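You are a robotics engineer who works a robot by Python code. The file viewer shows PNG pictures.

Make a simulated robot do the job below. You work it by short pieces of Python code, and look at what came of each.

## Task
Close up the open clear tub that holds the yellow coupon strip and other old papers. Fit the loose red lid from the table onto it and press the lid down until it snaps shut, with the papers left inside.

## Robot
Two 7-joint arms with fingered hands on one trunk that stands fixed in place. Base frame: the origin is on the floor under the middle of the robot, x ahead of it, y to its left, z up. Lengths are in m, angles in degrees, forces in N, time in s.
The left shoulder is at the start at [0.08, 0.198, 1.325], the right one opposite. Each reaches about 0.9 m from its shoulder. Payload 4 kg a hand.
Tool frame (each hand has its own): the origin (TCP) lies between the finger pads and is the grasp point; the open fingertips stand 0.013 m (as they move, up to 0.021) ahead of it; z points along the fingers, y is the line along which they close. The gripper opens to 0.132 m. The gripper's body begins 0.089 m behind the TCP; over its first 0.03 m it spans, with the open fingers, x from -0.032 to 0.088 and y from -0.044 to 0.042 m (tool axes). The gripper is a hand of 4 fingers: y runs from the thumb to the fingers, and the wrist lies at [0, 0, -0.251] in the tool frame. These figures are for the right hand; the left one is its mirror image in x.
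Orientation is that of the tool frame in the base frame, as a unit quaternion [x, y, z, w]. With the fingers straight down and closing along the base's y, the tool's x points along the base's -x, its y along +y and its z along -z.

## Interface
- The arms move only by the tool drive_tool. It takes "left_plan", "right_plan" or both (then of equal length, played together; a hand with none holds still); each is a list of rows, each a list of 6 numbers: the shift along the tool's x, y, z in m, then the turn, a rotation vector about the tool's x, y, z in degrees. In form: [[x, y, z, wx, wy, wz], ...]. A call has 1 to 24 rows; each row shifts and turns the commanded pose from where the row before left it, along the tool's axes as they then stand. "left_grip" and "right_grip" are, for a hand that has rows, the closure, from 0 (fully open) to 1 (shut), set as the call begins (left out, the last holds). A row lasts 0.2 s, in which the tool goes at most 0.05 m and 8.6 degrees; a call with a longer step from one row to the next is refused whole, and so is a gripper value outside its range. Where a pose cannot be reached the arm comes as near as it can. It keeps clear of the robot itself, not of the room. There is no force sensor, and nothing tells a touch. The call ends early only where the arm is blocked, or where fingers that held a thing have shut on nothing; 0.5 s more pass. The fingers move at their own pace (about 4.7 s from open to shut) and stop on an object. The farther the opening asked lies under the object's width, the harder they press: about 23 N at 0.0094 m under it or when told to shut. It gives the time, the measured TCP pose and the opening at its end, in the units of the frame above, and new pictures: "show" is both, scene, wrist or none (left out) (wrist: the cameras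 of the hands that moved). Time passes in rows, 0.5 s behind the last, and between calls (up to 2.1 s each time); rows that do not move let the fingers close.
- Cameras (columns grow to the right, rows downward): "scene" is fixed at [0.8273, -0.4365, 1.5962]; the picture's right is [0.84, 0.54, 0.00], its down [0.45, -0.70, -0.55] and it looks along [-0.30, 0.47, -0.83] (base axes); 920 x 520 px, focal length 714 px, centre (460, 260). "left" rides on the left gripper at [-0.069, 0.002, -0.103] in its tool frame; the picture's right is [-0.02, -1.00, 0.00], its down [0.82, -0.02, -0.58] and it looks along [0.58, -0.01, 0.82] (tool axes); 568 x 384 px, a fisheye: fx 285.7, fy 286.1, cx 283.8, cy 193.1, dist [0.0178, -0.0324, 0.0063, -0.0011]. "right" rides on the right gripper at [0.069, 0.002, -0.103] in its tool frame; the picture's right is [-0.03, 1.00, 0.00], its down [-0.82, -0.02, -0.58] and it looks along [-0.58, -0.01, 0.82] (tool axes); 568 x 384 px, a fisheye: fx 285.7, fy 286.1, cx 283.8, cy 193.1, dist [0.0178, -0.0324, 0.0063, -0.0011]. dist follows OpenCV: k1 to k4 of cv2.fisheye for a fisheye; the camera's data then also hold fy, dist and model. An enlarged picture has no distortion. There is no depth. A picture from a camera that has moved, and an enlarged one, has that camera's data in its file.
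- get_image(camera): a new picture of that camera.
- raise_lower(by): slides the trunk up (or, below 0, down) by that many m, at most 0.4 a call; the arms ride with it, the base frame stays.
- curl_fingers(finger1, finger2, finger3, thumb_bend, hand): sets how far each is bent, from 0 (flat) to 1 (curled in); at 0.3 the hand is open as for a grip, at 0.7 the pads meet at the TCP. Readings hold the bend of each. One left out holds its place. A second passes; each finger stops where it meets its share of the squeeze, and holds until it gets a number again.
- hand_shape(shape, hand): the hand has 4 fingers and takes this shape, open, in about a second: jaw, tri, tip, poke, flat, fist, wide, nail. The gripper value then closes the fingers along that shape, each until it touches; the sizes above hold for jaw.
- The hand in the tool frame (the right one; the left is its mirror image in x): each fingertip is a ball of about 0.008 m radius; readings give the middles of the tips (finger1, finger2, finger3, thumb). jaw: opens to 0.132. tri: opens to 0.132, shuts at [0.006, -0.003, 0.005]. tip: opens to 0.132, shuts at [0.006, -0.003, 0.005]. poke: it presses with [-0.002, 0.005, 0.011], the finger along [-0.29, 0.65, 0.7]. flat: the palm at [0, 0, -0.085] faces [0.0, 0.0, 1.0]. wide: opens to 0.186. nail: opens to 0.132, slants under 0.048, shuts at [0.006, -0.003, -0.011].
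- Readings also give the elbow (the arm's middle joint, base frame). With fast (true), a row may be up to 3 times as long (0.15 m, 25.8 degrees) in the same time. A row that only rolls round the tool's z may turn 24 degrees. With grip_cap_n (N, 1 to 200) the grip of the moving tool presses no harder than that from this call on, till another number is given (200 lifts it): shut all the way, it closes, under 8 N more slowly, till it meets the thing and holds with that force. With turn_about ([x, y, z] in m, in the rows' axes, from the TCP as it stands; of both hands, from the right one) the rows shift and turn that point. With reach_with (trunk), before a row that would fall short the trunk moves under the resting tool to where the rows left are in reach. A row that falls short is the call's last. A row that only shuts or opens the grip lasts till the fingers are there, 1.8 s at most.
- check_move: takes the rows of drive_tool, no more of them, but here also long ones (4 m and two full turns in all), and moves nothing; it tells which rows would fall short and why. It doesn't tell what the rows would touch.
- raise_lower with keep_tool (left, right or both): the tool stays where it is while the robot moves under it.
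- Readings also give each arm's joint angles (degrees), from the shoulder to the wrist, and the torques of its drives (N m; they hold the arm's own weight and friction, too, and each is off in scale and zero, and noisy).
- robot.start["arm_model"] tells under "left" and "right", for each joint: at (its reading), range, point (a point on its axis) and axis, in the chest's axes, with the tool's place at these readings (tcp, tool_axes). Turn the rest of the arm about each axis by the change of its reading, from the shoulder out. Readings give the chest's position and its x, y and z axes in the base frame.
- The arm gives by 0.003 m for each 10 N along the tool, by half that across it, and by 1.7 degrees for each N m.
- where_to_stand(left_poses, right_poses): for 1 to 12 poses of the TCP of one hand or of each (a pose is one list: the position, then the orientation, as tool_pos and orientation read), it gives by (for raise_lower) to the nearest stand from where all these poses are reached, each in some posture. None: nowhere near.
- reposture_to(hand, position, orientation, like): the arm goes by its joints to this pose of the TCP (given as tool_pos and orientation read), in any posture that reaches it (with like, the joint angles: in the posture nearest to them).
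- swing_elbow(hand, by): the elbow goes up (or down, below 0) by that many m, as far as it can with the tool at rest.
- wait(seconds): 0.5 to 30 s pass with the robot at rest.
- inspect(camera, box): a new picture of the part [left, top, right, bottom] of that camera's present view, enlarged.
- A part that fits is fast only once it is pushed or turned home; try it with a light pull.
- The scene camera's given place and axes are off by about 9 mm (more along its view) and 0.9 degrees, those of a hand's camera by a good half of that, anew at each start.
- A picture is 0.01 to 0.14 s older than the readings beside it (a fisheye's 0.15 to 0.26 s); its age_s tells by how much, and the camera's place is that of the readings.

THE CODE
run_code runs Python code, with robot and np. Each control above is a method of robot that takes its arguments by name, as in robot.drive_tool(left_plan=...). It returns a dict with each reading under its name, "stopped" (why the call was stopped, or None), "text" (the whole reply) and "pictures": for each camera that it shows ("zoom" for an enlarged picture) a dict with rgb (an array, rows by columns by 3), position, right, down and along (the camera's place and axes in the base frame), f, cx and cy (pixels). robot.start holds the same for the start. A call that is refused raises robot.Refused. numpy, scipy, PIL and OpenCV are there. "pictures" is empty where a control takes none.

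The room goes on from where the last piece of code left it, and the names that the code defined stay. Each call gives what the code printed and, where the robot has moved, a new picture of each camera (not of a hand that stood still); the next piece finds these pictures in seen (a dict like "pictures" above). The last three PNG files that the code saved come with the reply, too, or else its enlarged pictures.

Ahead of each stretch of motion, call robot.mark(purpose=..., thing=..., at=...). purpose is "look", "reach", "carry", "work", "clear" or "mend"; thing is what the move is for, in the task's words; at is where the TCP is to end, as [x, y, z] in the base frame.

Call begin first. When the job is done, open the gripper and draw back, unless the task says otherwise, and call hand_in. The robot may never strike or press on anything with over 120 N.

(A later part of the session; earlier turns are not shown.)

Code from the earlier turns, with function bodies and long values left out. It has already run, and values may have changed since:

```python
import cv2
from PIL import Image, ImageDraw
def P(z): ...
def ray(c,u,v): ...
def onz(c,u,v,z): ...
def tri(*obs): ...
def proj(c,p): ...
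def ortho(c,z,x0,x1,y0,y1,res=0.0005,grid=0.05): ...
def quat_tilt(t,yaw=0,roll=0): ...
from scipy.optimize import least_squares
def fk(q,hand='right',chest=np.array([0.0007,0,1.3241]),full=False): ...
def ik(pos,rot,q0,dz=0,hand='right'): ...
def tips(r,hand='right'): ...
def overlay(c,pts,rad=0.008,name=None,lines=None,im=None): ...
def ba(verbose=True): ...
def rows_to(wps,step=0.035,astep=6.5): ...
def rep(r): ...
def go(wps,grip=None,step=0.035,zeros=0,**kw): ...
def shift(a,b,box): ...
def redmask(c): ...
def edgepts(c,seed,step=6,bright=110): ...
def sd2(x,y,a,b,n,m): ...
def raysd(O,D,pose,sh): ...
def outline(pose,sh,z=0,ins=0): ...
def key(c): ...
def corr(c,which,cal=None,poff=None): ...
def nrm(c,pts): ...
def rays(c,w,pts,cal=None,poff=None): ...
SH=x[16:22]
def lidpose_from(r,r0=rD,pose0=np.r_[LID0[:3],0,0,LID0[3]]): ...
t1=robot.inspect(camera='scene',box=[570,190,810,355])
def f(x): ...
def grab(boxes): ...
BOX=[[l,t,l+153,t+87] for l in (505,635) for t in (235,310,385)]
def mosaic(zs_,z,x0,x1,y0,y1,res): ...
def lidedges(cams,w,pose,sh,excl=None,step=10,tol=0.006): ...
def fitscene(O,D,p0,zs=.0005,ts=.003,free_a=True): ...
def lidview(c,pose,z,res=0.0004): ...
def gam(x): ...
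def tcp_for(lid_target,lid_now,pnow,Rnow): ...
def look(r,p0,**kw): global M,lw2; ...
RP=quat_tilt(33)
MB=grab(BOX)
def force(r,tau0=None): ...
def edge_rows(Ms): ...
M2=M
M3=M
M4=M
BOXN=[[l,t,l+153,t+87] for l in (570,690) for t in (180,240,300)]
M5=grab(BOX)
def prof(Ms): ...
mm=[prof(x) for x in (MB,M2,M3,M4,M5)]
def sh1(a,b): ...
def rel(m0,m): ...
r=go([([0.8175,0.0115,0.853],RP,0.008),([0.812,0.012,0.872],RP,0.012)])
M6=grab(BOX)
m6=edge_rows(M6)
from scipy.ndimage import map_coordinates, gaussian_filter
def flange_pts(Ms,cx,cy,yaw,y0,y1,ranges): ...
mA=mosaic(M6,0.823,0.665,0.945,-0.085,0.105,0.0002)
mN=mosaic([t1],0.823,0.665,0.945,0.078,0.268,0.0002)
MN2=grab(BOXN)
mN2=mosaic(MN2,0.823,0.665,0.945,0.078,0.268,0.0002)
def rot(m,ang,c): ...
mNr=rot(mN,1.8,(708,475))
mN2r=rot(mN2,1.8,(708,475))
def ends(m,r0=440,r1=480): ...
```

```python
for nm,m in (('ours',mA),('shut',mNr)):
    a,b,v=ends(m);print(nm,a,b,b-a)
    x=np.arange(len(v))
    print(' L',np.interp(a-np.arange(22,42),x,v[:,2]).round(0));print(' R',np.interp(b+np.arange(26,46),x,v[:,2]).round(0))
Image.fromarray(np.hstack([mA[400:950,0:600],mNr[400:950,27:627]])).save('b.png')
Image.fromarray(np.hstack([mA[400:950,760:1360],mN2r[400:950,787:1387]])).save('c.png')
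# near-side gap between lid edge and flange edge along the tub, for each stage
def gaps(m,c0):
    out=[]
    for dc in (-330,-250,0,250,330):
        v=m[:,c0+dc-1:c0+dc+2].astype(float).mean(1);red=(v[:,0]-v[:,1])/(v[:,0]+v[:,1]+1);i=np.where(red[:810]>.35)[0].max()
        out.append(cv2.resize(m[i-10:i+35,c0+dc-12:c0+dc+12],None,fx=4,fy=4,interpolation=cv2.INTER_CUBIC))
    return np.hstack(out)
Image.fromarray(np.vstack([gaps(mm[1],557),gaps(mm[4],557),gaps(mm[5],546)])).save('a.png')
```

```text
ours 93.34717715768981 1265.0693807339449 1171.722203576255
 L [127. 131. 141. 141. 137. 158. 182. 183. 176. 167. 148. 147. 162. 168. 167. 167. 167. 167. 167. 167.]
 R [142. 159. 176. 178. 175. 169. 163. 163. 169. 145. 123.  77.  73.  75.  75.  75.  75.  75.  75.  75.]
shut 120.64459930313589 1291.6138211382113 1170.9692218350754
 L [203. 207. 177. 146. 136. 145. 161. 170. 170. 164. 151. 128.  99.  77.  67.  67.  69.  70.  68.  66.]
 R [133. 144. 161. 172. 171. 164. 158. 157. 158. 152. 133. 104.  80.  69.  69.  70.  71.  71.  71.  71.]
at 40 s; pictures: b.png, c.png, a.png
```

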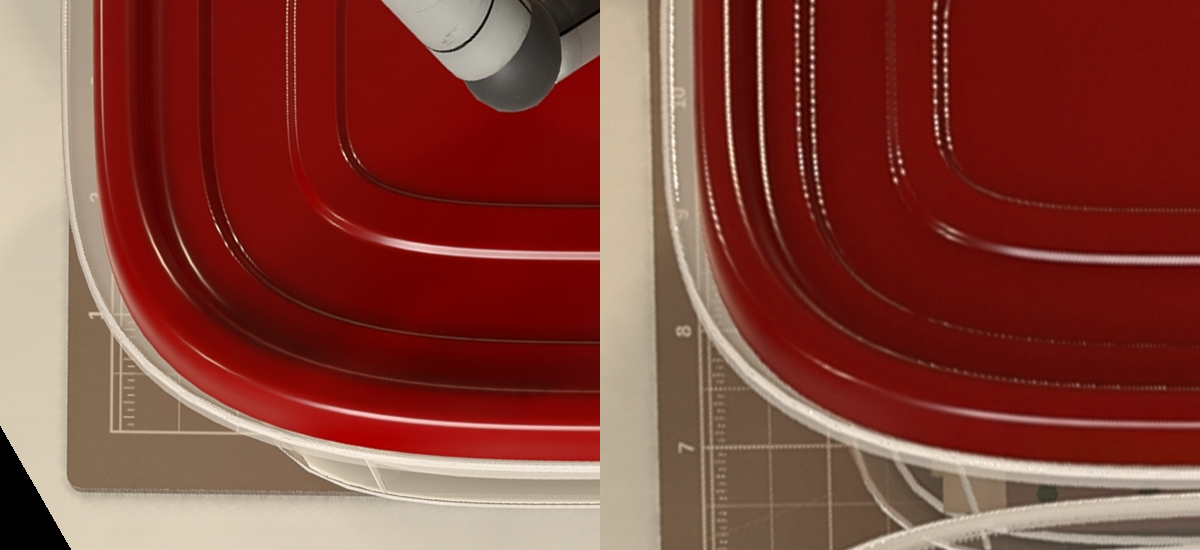

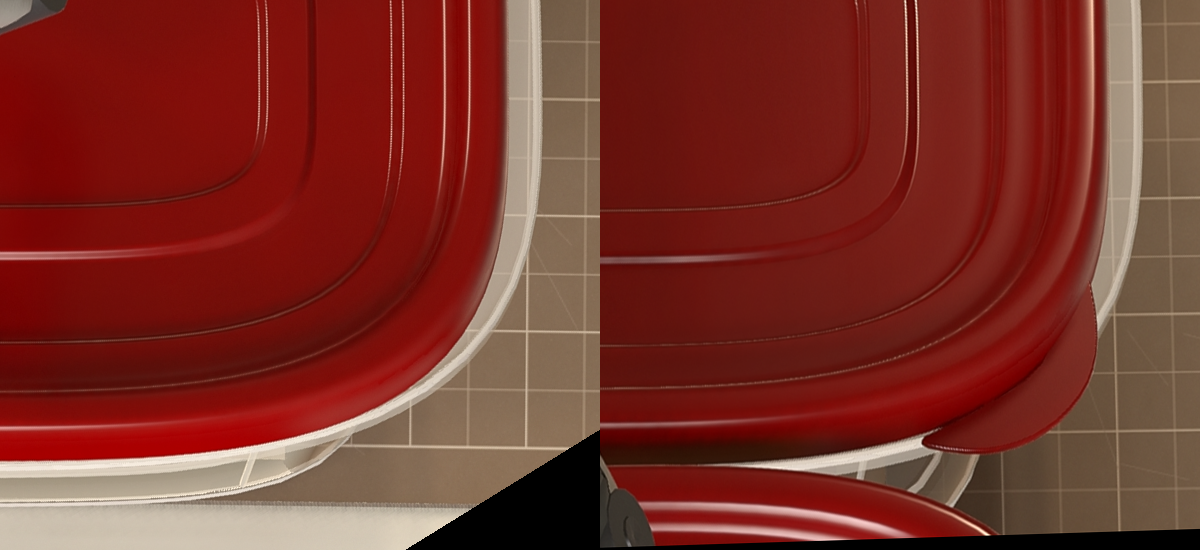

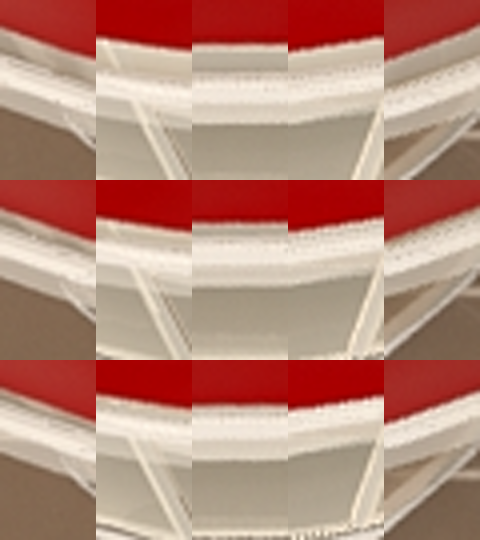

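```python
PC=np.array([0.814,-0.0645,0.8525])
robot.mark(purpose='reach',thing='edge of the red lid',at=PC.tolist())
r=go([([0.814,-0.058,0.869],RP,0.018),([0.814,-0.0645,0.863],RP,0.005),(PC,RP,0.004)],grip=0.86,grip_cap_n=12);force(r)
u1=robot.inspect(camera='right',box=[200,70,370,220])
u2=robot.inspect(camera='scene',box=[540,350,693,437])
```

```text
t 42.2 stopped None pos [ 0.8139 -0.065   0.8535] err mm [-0.1 -0.5  1. ] ang [ 0.08 -0.1   0.14] w 0.0276
 q [-12.5, 56.8, 13.9, 40.0, 145.2, 93.3, 74.1] tau [1.18, 20.53, 19.48, 5.56, -0.16, -0.38, 0.12] chest [0.003, 0.0004, 1.1047] bend [0.62, 0.62, 0.62, 0.61]
 tips tool [[0.0175, 0.0212, 0.0047], [-0.0183, 0.0208, 0.005], [-0.0177, -0.0209, 0.0054], [0.0181, -0.0217, 0.0052]]
 tips base [[0.8018, -0.0438, 0.84], [0.8319, -0.0442, 0.8593], [0.8317, -0.0859, 0.8586], [0.8016, -0.0867, 0.8392]]
 force on hand [1.2 0.3 1. ] Fz by J2,J3,J4 [2.7 1.2 0.8]
at 42 s; pictures: scene, right, 194_zoom.png, 195_zoom.png
```

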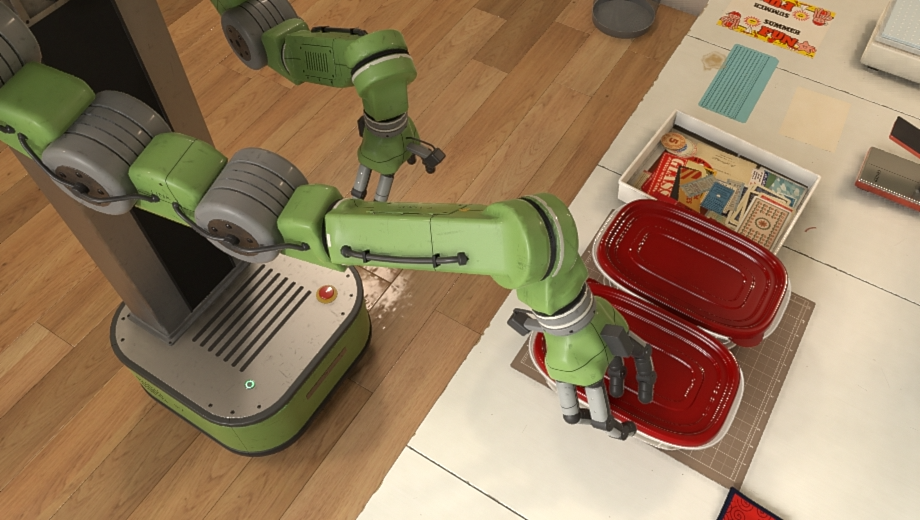

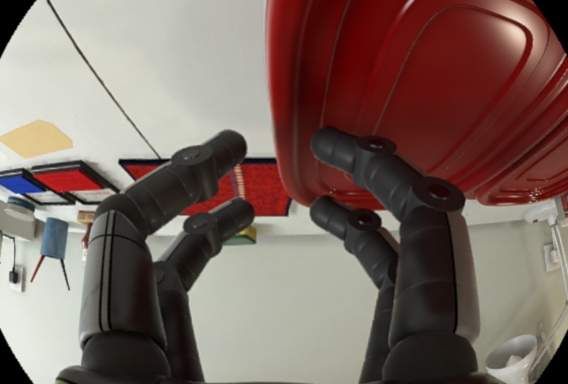

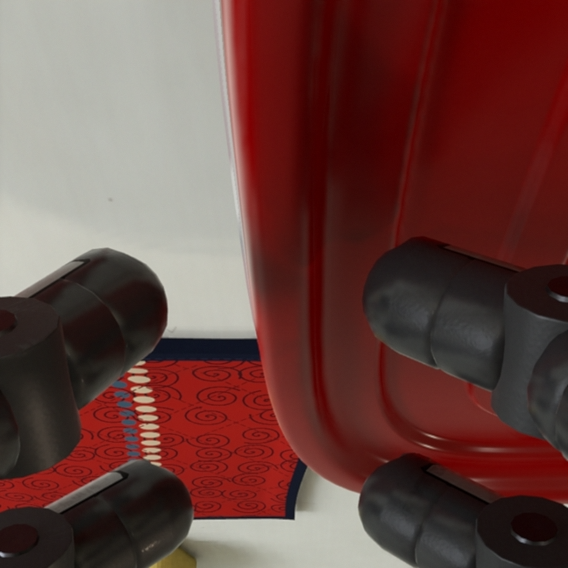

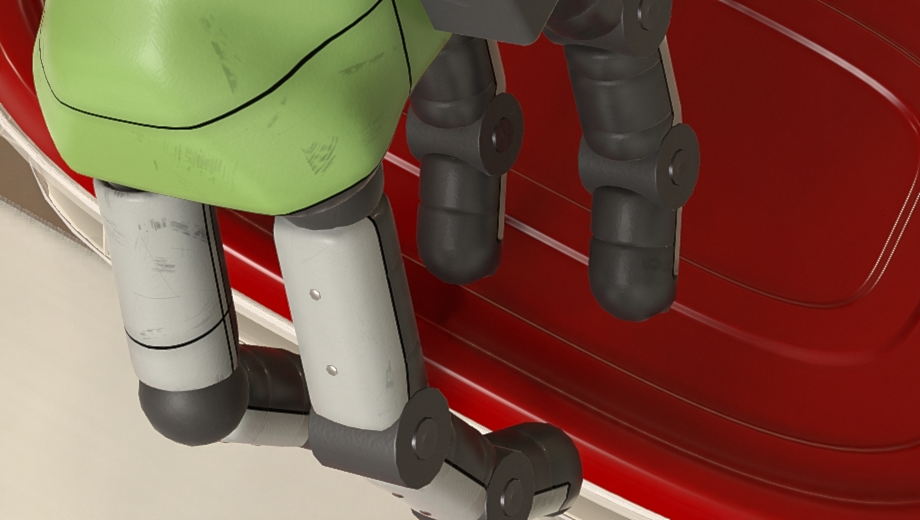

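```python
PC2=PC+[0,0.001,-0.0015]
robot.mark(purpose='work',thing='red lid, light pull',at=(PC2+[0,0,0.009]).tolist())
r=go([(PC2,RP)]);force(r)
r=robot.curl_fingers(finger1=0.72,thumb_bend=0.72,hand='right');rep(r);force(r)
MP0=grab(BOX);v0=robot.inspect(camera='right',box=[200,70,370,220])
r=go([(PC2+[0,0.002,0.009],RP,0.003)]);force(r)
MP1=grab(BOX);v1=robot.inspect(camera='right',box=[200,70,370,220])
Image.fromarray(prof(MP0)).save('a.png');Image.fromarray(prof(MP1)).save('b.png');Image.fromarray(np.hstack([P(v0)['rgb'],P(v1)['rgb']])).save('c.png')
```

```text
t 42.5 stopped None pos [ 0.8147 -0.0641  0.8539] err mm [ 0.7 -0.6  2.9] ang [ 0.11 -0.1   0.03] w 0.0276
 q [-12.6, 56.7, 13.8, 40.0, 145.2, 93.2, 74.2] tau [0.54, 19.0, 17.26, 5.18, -0.01, -0.27, 0.16] chest [0.0028, 0.0004, 1.1047] bend [0.62, 0.62, 0.62, 0.61]
 tips tool [[0.0175, 0.0212, 0.0047], [-0.0183, 0.0208, 0.005], [-0.0177, -0.0209, 0.0054], [0.0181, -0.0217, 0.0052]]
 tips base [[0.8026, -0.0429, 0.8404], [0.8327, -0.0433, 0.8597], [0.8325, -0.085, 0.859], [0.8024, -0.0858, 0.8396]]
 force on hand [ 0.4 -0.5  2.9] Fz by J2,J3,J4 [4.8 5.  1.7]
t 43.8 stopped None pos [ 0.8147 -0.0645  0.854 ] err mm [ 0.7 -1.   3. ] ang [ 0.11 -0.1   0.03] w 0.0025
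 q [-12.6, 56.9, 13.7, 39.8, 145.3, 93.1, 74.2] tau [-0.19, 19.19, 16.99, 4.57, 0.34, 0.07, 0.14] chest [0.002, 0.0, 1.1072] bend [0.64, 0.62, 0.62, 0.73]
 tips tool [[0.0179, 0.0171, 0.0046], [-0.0183, 0.0208, 0.005], [-0.0177, -0.0209, 0.0054], [0.0185, -0.0004, 0.0021]]
 tips base [[0.8022, -0.0474, 0.8404], [0.8327, -0.0437, 0.8598], [0.8325, -0.0854, 0.8591], [0.8003, -0.0649, 0.8421]]
 force on hand [ 1.6 -1.5  3.5] Fz by J2,J3,J4 [4.5 5.4 3.1]
t 45.1 stopped None pos [ 0.8138 -0.0612  0.861 ] err mm [-0.2  0.3  1. ] ang [0.08 0.01 0.14] w 0.0034
 q [-12.8, 57.2, 14.2, 39.8, 144.7, 94.2, 73.9] tau [1.08, 21.47, 20.03, 5.74, -0.15, -0.69, 0.16] chest [0.0029, 0.0013, 1.1071] bend [0.67, 0.62, 0.62, 0.71]
 tips tool [[0.0177, 0.0139, 0.0045], [-0.0183, 0.0208, 0.005], [-0.0177, -0.0209, 0.0054], [0.0179, -0.0056, 0.0038]]
 tips base [[0.8014, -0.0473, 0.8476], [0.8318, -0.0404, 0.8668], [0.8316, -0.0821, 0.8661], [0.8009, -0.0668, 0.8481]]
 force on hand [-0.6 -0.2  0.8] Fz by J2,J3,J4 [1.4 0.3 0.4]
at 45 s; pictures: scene, right, a.png, b.png, c.png
```

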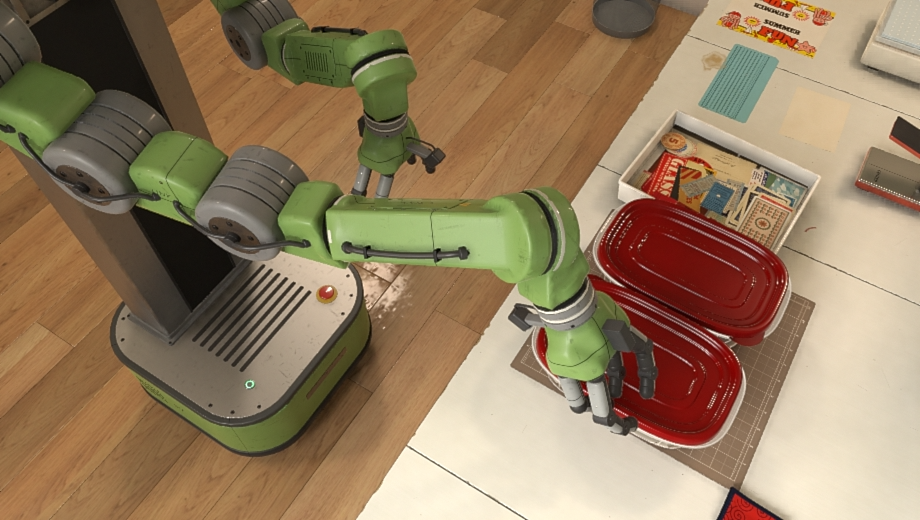

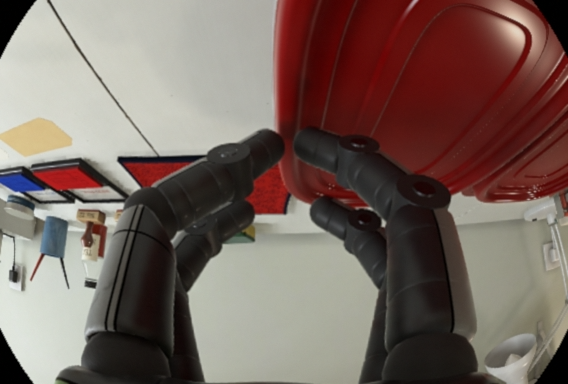

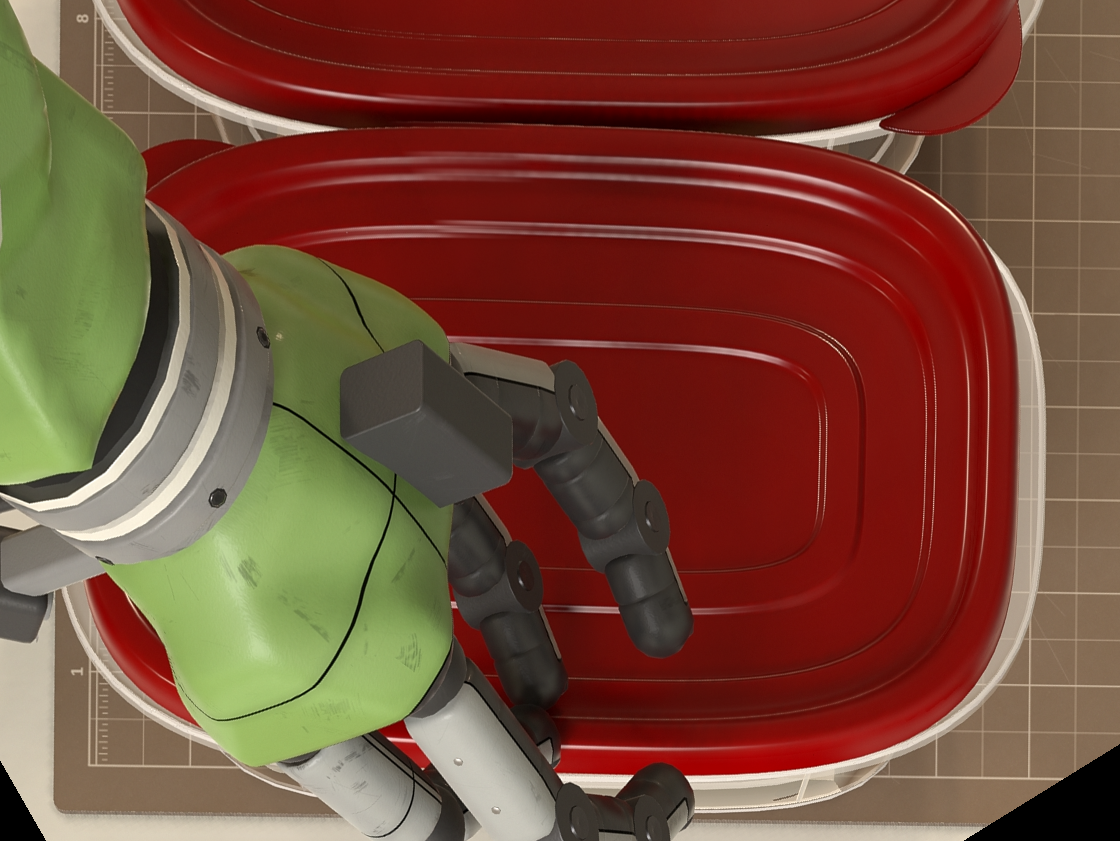

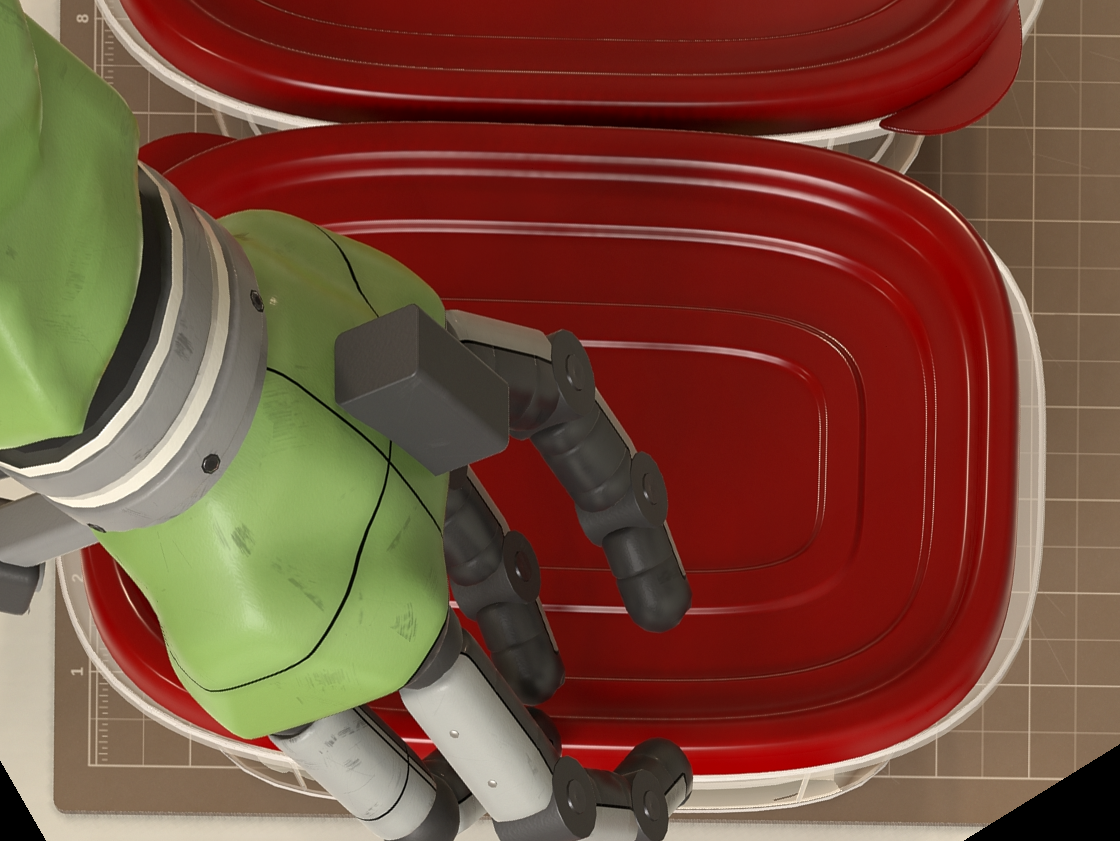

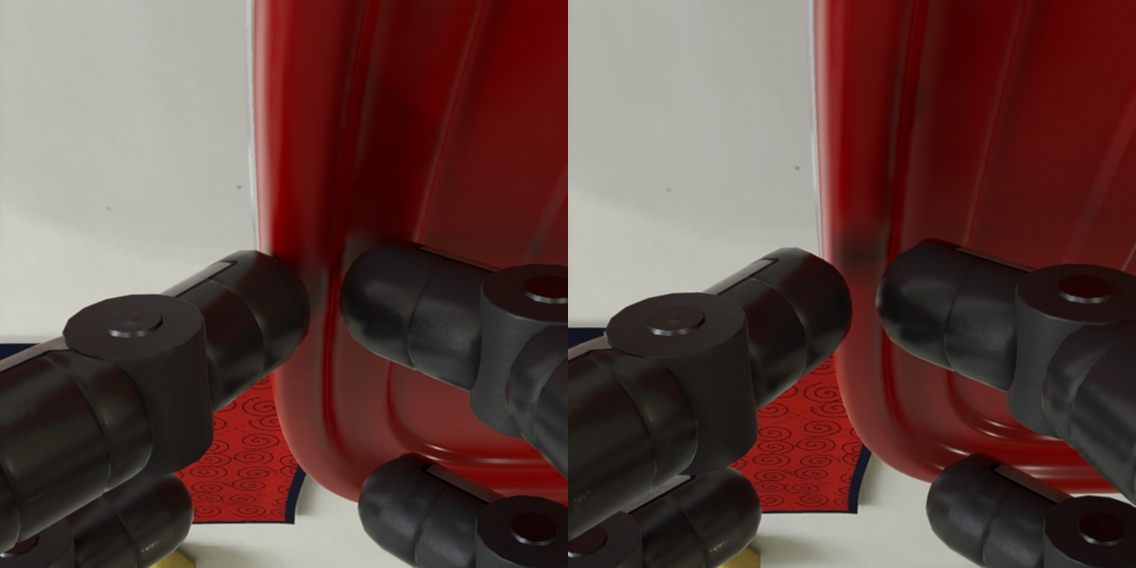

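```python
m7,m8=prof(MP0),prof(MP1)
def gap(m,c):
    v=m[:,c-3:c+4].astype(float).mean(1);red=(v[:,0]-v[:,1])/(v[:,0]+v[:,1]+1);i=np.where(red[:810]>.35)[0].max()
    e=i+(red[i]-.35)/(red[i]-red[i+1]);g=np.diff(v[i+8:i+32,2]);k=np.argmin(g);return round(float(i+8+k+.5-e)*.25,2)
def gapx(m,r_):
    v=m[r_-10:r_+10].astype(float).mean(0);red=(v[:,0]-v[:,1])/(v[:,0]+v[:,1]+1);i=np.where(red>.35)[0].max()
    g=np.diff(v[i+15:i+50,2]);return round(float(15+np.argmin(g))*.25,2)
for nm,m,c0 in (('loose',mm[0],558),('3N',mm[1],557),('13N',mm[2],557),('28N',mm[3],557),('40N',mm[4],557),('free',mm[5],546),('shoved',m7,549),('after',m8,549)):
    print(nm,[gap(m,c0+d) for d in (-400,170,220,380)],gapx(m,460))
Image.fromarray(np.vstack([cv2.resize(m[640:830,680:1070],None,fx=2,fy=2,interpolation=cv2.INTER_CUBIC) for m in (mm[1],mm[5],m8)])).save('a.png')
```

```text
loose [6.47, 5.86, 5.64, 7.2] 9.0
3N [5.61, 4.95, 4.72, 6.28] 9.5
13N [5.5, 4.89, 4.66, 6.24] 9.25
28N [5.69, 4.41, 4.16, 5.4] 8.75
40N [5.16, 3.72, 3.46, 4.7] 8.25
free [5.63, 3.39, 3.13, 3.8] 7.25
shoved [5.23, 3.53, 3.48, 4.04] 7.75
after [5.36, 3.63, 3.57, 4.37] 7.5
at 45 s; pictures: a.png
```

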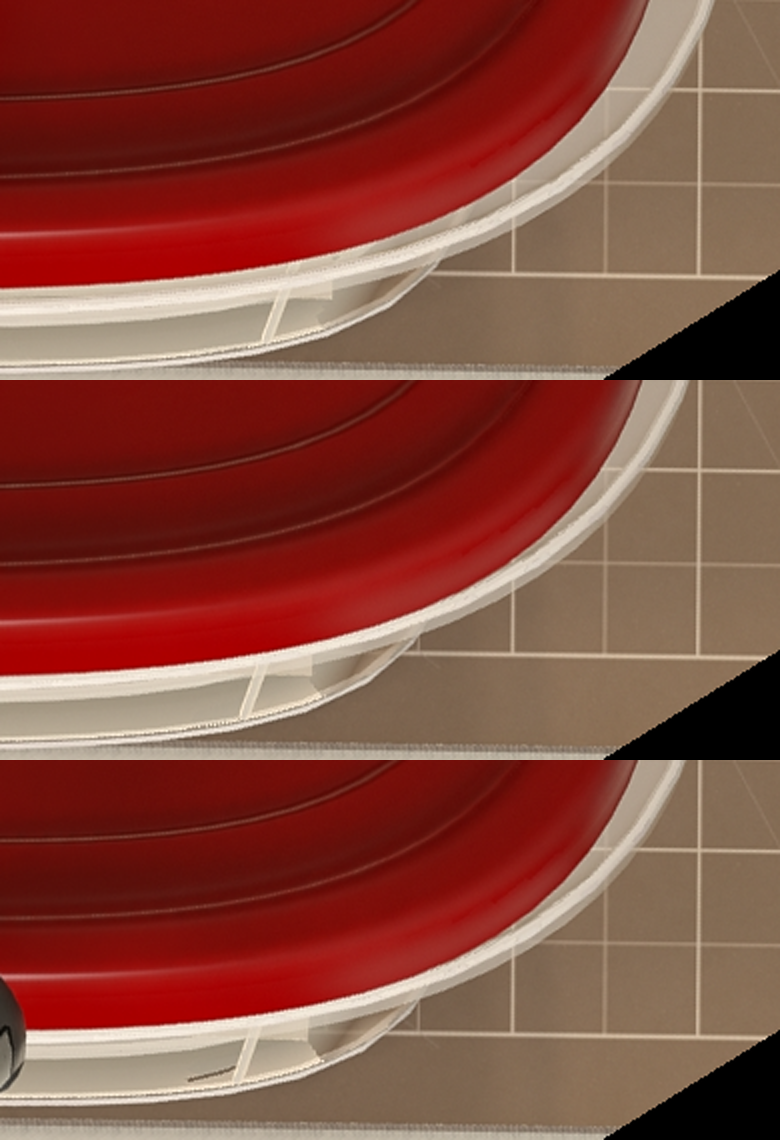

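```python
def contour_pts(m,cx,cy,angs):
    m=m.astype(float);L=[];F=[]
    red=(m[...,0]-m[...,1])/(m[...,0]+m[...,1]+1);bl=gaussian_filter(m[...,2],0.8)
    o=outline(np.zeros(6),SH)[:,:2]/0.00025*[1,-1]
    d=np.r_[0,np.cumsum(np.linalg.norm(np.diff(o,axis=0),axis=1))];sN=np.arange(0,d[-1],8)
    o=np.stack([np.interp(sN,d,o[:,0]),np.interp(sN,d,o[:,1])],1)
    for i,p in enumerate(o):
        if not angs(p): continue
        t=o[(i+1)%len(o)]-o[i-1];t/=np.linalg.norm(t);n=np.array([-t[1],t[0]]);n*=np.sign(n@p)
        s=np.arange(-15,50,.25);q=p+[cx,cy]+s[:,None]*n
        rr=map_coordinates(red,q[:,::-1].T,order=1);b=map_coordinates(bl,q[:,::-1].T,order=3)
        if rr[0]<.5: continue
        k=np.where(rr>.35)[0].max();L.append((q[k],n,p))
        exp=13+17*abs(n[0])**2;lo,hi=int(k+(exp-6)*4),int(k+(exp+8)*4)
        g=np.gradient(b)[lo:hi];F.append(((lo+np.argmin(g)-k)*.25*.25))
    return L,np.array(F)
sel=lambda p:(p[1]>-60 and p[0]>150) or (p[0]<-330 and p[1]>170)
res={}
for nm,m,c in (('free',mm[5],(544,476)),('shoved',m7,(548,463)),('after',m8,(547,462))):
    L,F=contour_pts(m,*c,sel);res[nm]={tuple(l[2].round(0)):(f_,l[1]) for l,f_ in zip(L,F)}
for nm in ('shoved','after'):
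    ks=[k for k in res['free'] if k in res[nm]];d=np.array([res[nm][k][0]-res['free'][k][0] for k in ks]);N=np.array([res['free'][k][1] for k in ks]);Pp=np.array(ks)*.25
    A=np.c_[N,Pp[:,0]*N[:,1]-Pp[:,1]*N[:,0]]
    s=least_squares(lambda x:A@x+d,np.zeros(3),loss='cauchy',f_scale=.1);print(nm,'lid slip mm (x,-y)',s.x[:2],'deg',np.degrees(s.x[2]),np.median(np.abs(s.fun)));print(d.round(2))
```

```text
shoved lid slip mm (x,-y) [-0.1304  0.019 ] deg -0.22074733765210197 0.11827907926393079
[ 0.06  0.06  0.12  0.25  0.12  0.    0.06  0.12 -0.12  0.   -1.69  0.75 -0.31 -0.25 -0.38 -0.25 -0.25 -0.31 -0.19  0.31  0.25  0.19  0.31  0.12  0.31  0.31
  0.31  0.38  0.31  0.12  0.12  0.06  0.31  0.5   0.56 -0.81  0.    0.12  0.    0.   -0.31 -0.31 -0.75  0.19  0.19  0.06  0.19  0.19  0.19  0.44  0.25  0.31
  0.44  0.19  0.38  0.19  0.38  0.75 -0.12  0.    0.    0.56  0.31  0.12  0.25  0.44 -0.06  0.06 -0.19  0.25  0.12  0.    0.19  0.25  0.06  0.25  0.    0.12
  0.12  0.06  0.06  0.12  0.12  0.12]
after lid slip mm (x,-y) [-0.1195 -0.0913] deg -0.13707374922134793 0.12333028135125185
[ 0.06  0.06  0.06  0.19  0.06  0.    0.06  0.12 -0.12 -1.25 -0.75 -1.56 -0.38 -0.38 -0.38 -0.25 -0.25 -0.25 -0.12  0.   -1.44 -0.44  0.   -0.06  0.25  0.38
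  0.31  0.38  0.19  0.38  0.31  0.31  0.38  0.38  0.19  0.19  0.19  0.56  0.5   0.56  0.5   0.    0.12  0.06  0.06 -0.19 -0.25 -0.69  0.19  0.12  0.06  0.19
  0.25  0.19  0.44  0.19  0.31  0.44  0.19  0.38  0.25  0.44  0.94 -0.12  0.06  0.    0.56  0.25  0.19  1.19  0.44 -0.12  0.06 -0.19  0.25  0.06  0.    0.12
  0.19  0.12  0.25  0.06  0.12  0.12 -0.06  0.06  0.19  0.12  0.06]
at 45 s; pictures: none, as the robot has not moved
```

```python
E=[0.62,-0.19,0.96]
wp=[([0.808,-0.066,0.895],RP,0.02),([0.78,-0.085,0.925],RP,0.025),(E,RP,0.025)]
ck=robot.check_move(right_plan=rows_to(wp)[0])['text'];print(ck)
if 'every row is in reach' in ck:
    robot.mark(purpose='clear',thing='closed tub',at=E)
    r=go(wp,grip=0.0,grip_cap_n=200)
    MF=grab(BOX);MNF=grab(BOXN)
    mA=rot(mosaic(MF,0.823,0.665,0.945,-0.082,0.108,0.0002),0.6,(685,475));mB=rot(mosaic(MNF,0.823,0.665,0.945,0.080,0.270,0.0002),1.8,(708,475))
    for nm,m in (('ours',mA),('shut',mB)):
        a,b,v=ends(m,480,520);print(nm,a,b,b-a);x=np.arange(len(v))
        print(' L',np.interp(a-np.arange(26,40),x,v[:,2]).round(0));print(' R',np.interp(b+np.arange(28,42),x,v[:,2]).round(0))
    fz=robot.inspect(camera='scene',box=[490,180,830,470]);Image.fromarray(P(fz)['rgb']).save('a.png')
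    fw=robot.inspect(camera='right',box=[330,20,540,190]);Image.fromarray(P(fw)['rgb'][::-1,::-1]).save('b.png')
```

```text
every row is in reach
right fingertips at the last pose, as now bent (base frame): [[0.607, -0.175, 0.946], [0.637, -0.168, 0.965], [0.637, -0.21, 0.965], [0.606, -0.194, 0.946]]
t 48.1 stopped None pos [ 0.6191 -0.1931  0.9573] err mm [-0.9 -3.1 -2.7] ang [0.11 0.01 0.03] w 0.1846
 q [-0.7, 8.6, 67.1, 69.9, 120.1, 147.3, 30.9] tau [0.74, 13.17, 17.69, 4.08, -0.1, -0.23, 0.13] chest [0.0026, 0.0017, 1.1089] bend [0.04, 0.03, 0.03, 0.0]
 tips tool [[0.0179, 0.0997, -0.0113], [-0.0185, 0.1009, -0.012], [-0.0183, -0.1004, -0.0117], [0.018, -0.1006, -0.0138]]
 tips base [[0.5979, -0.0934, 0.9572], [0.628, -0.0922, 0.9776], [0.6281, -0.2935, 0.9769], [0.5965, -0.2937, 0.9589]]
ours 97.6216960352423 1268.9099836333878 1171.2882875981454
 L [154. 180. 185. 176. 167. 150. 142. 156. 164. 164. 166. 168. 170. 170.]
 R [153. 171. 175. 175. 171. 165. 165. 170. 151. 131.  91.  77.  79.  79.]
shut 121.65322580645162 1292.8317384370016 1171.17851263055
 L [143. 157. 170. 169. 164. 156. 135. 102.  76.  70.  72.  72.  72.  72.]
 R [158. 172. 172. 164. 159. 155. 159. 154. 139. 107.  75.  70.  72.  72.]
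at 48 s; pictures: scene, right, a.png, b.png
```

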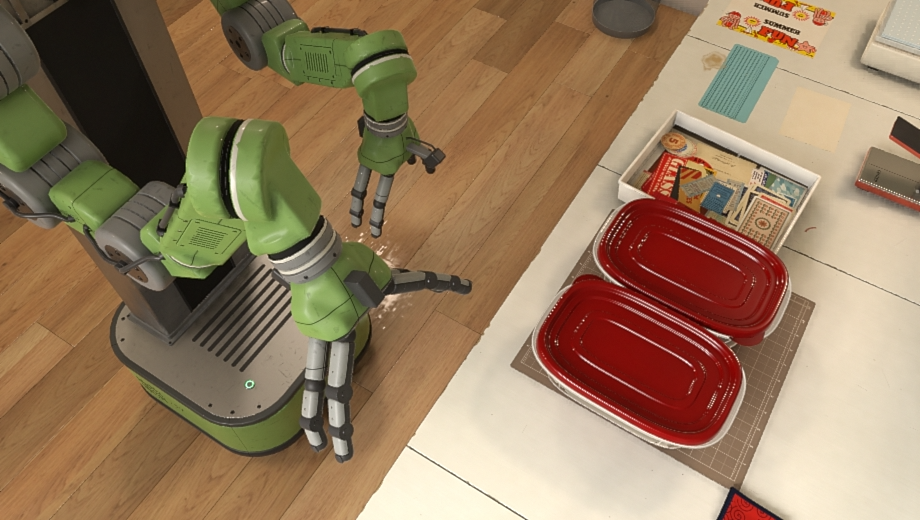

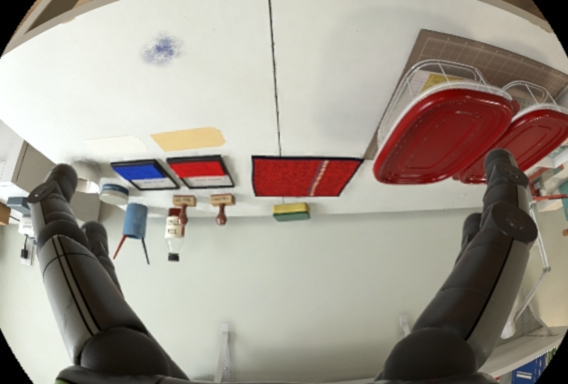

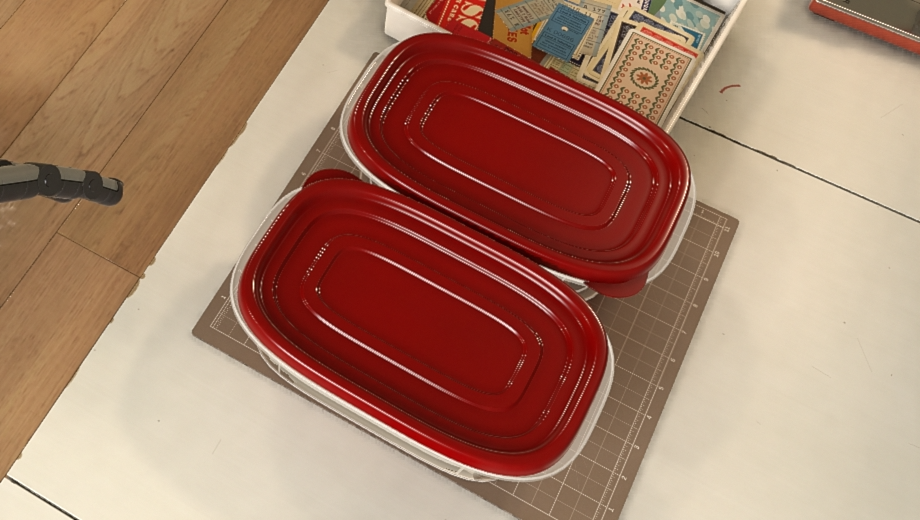

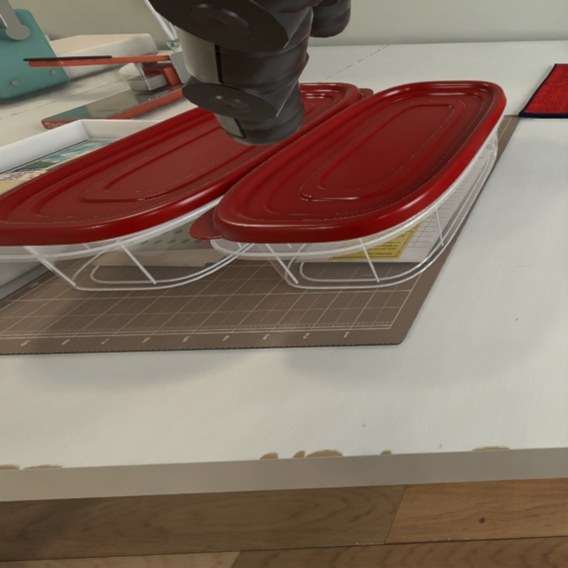

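Request:
hand_in()

```text
Handed in.
```

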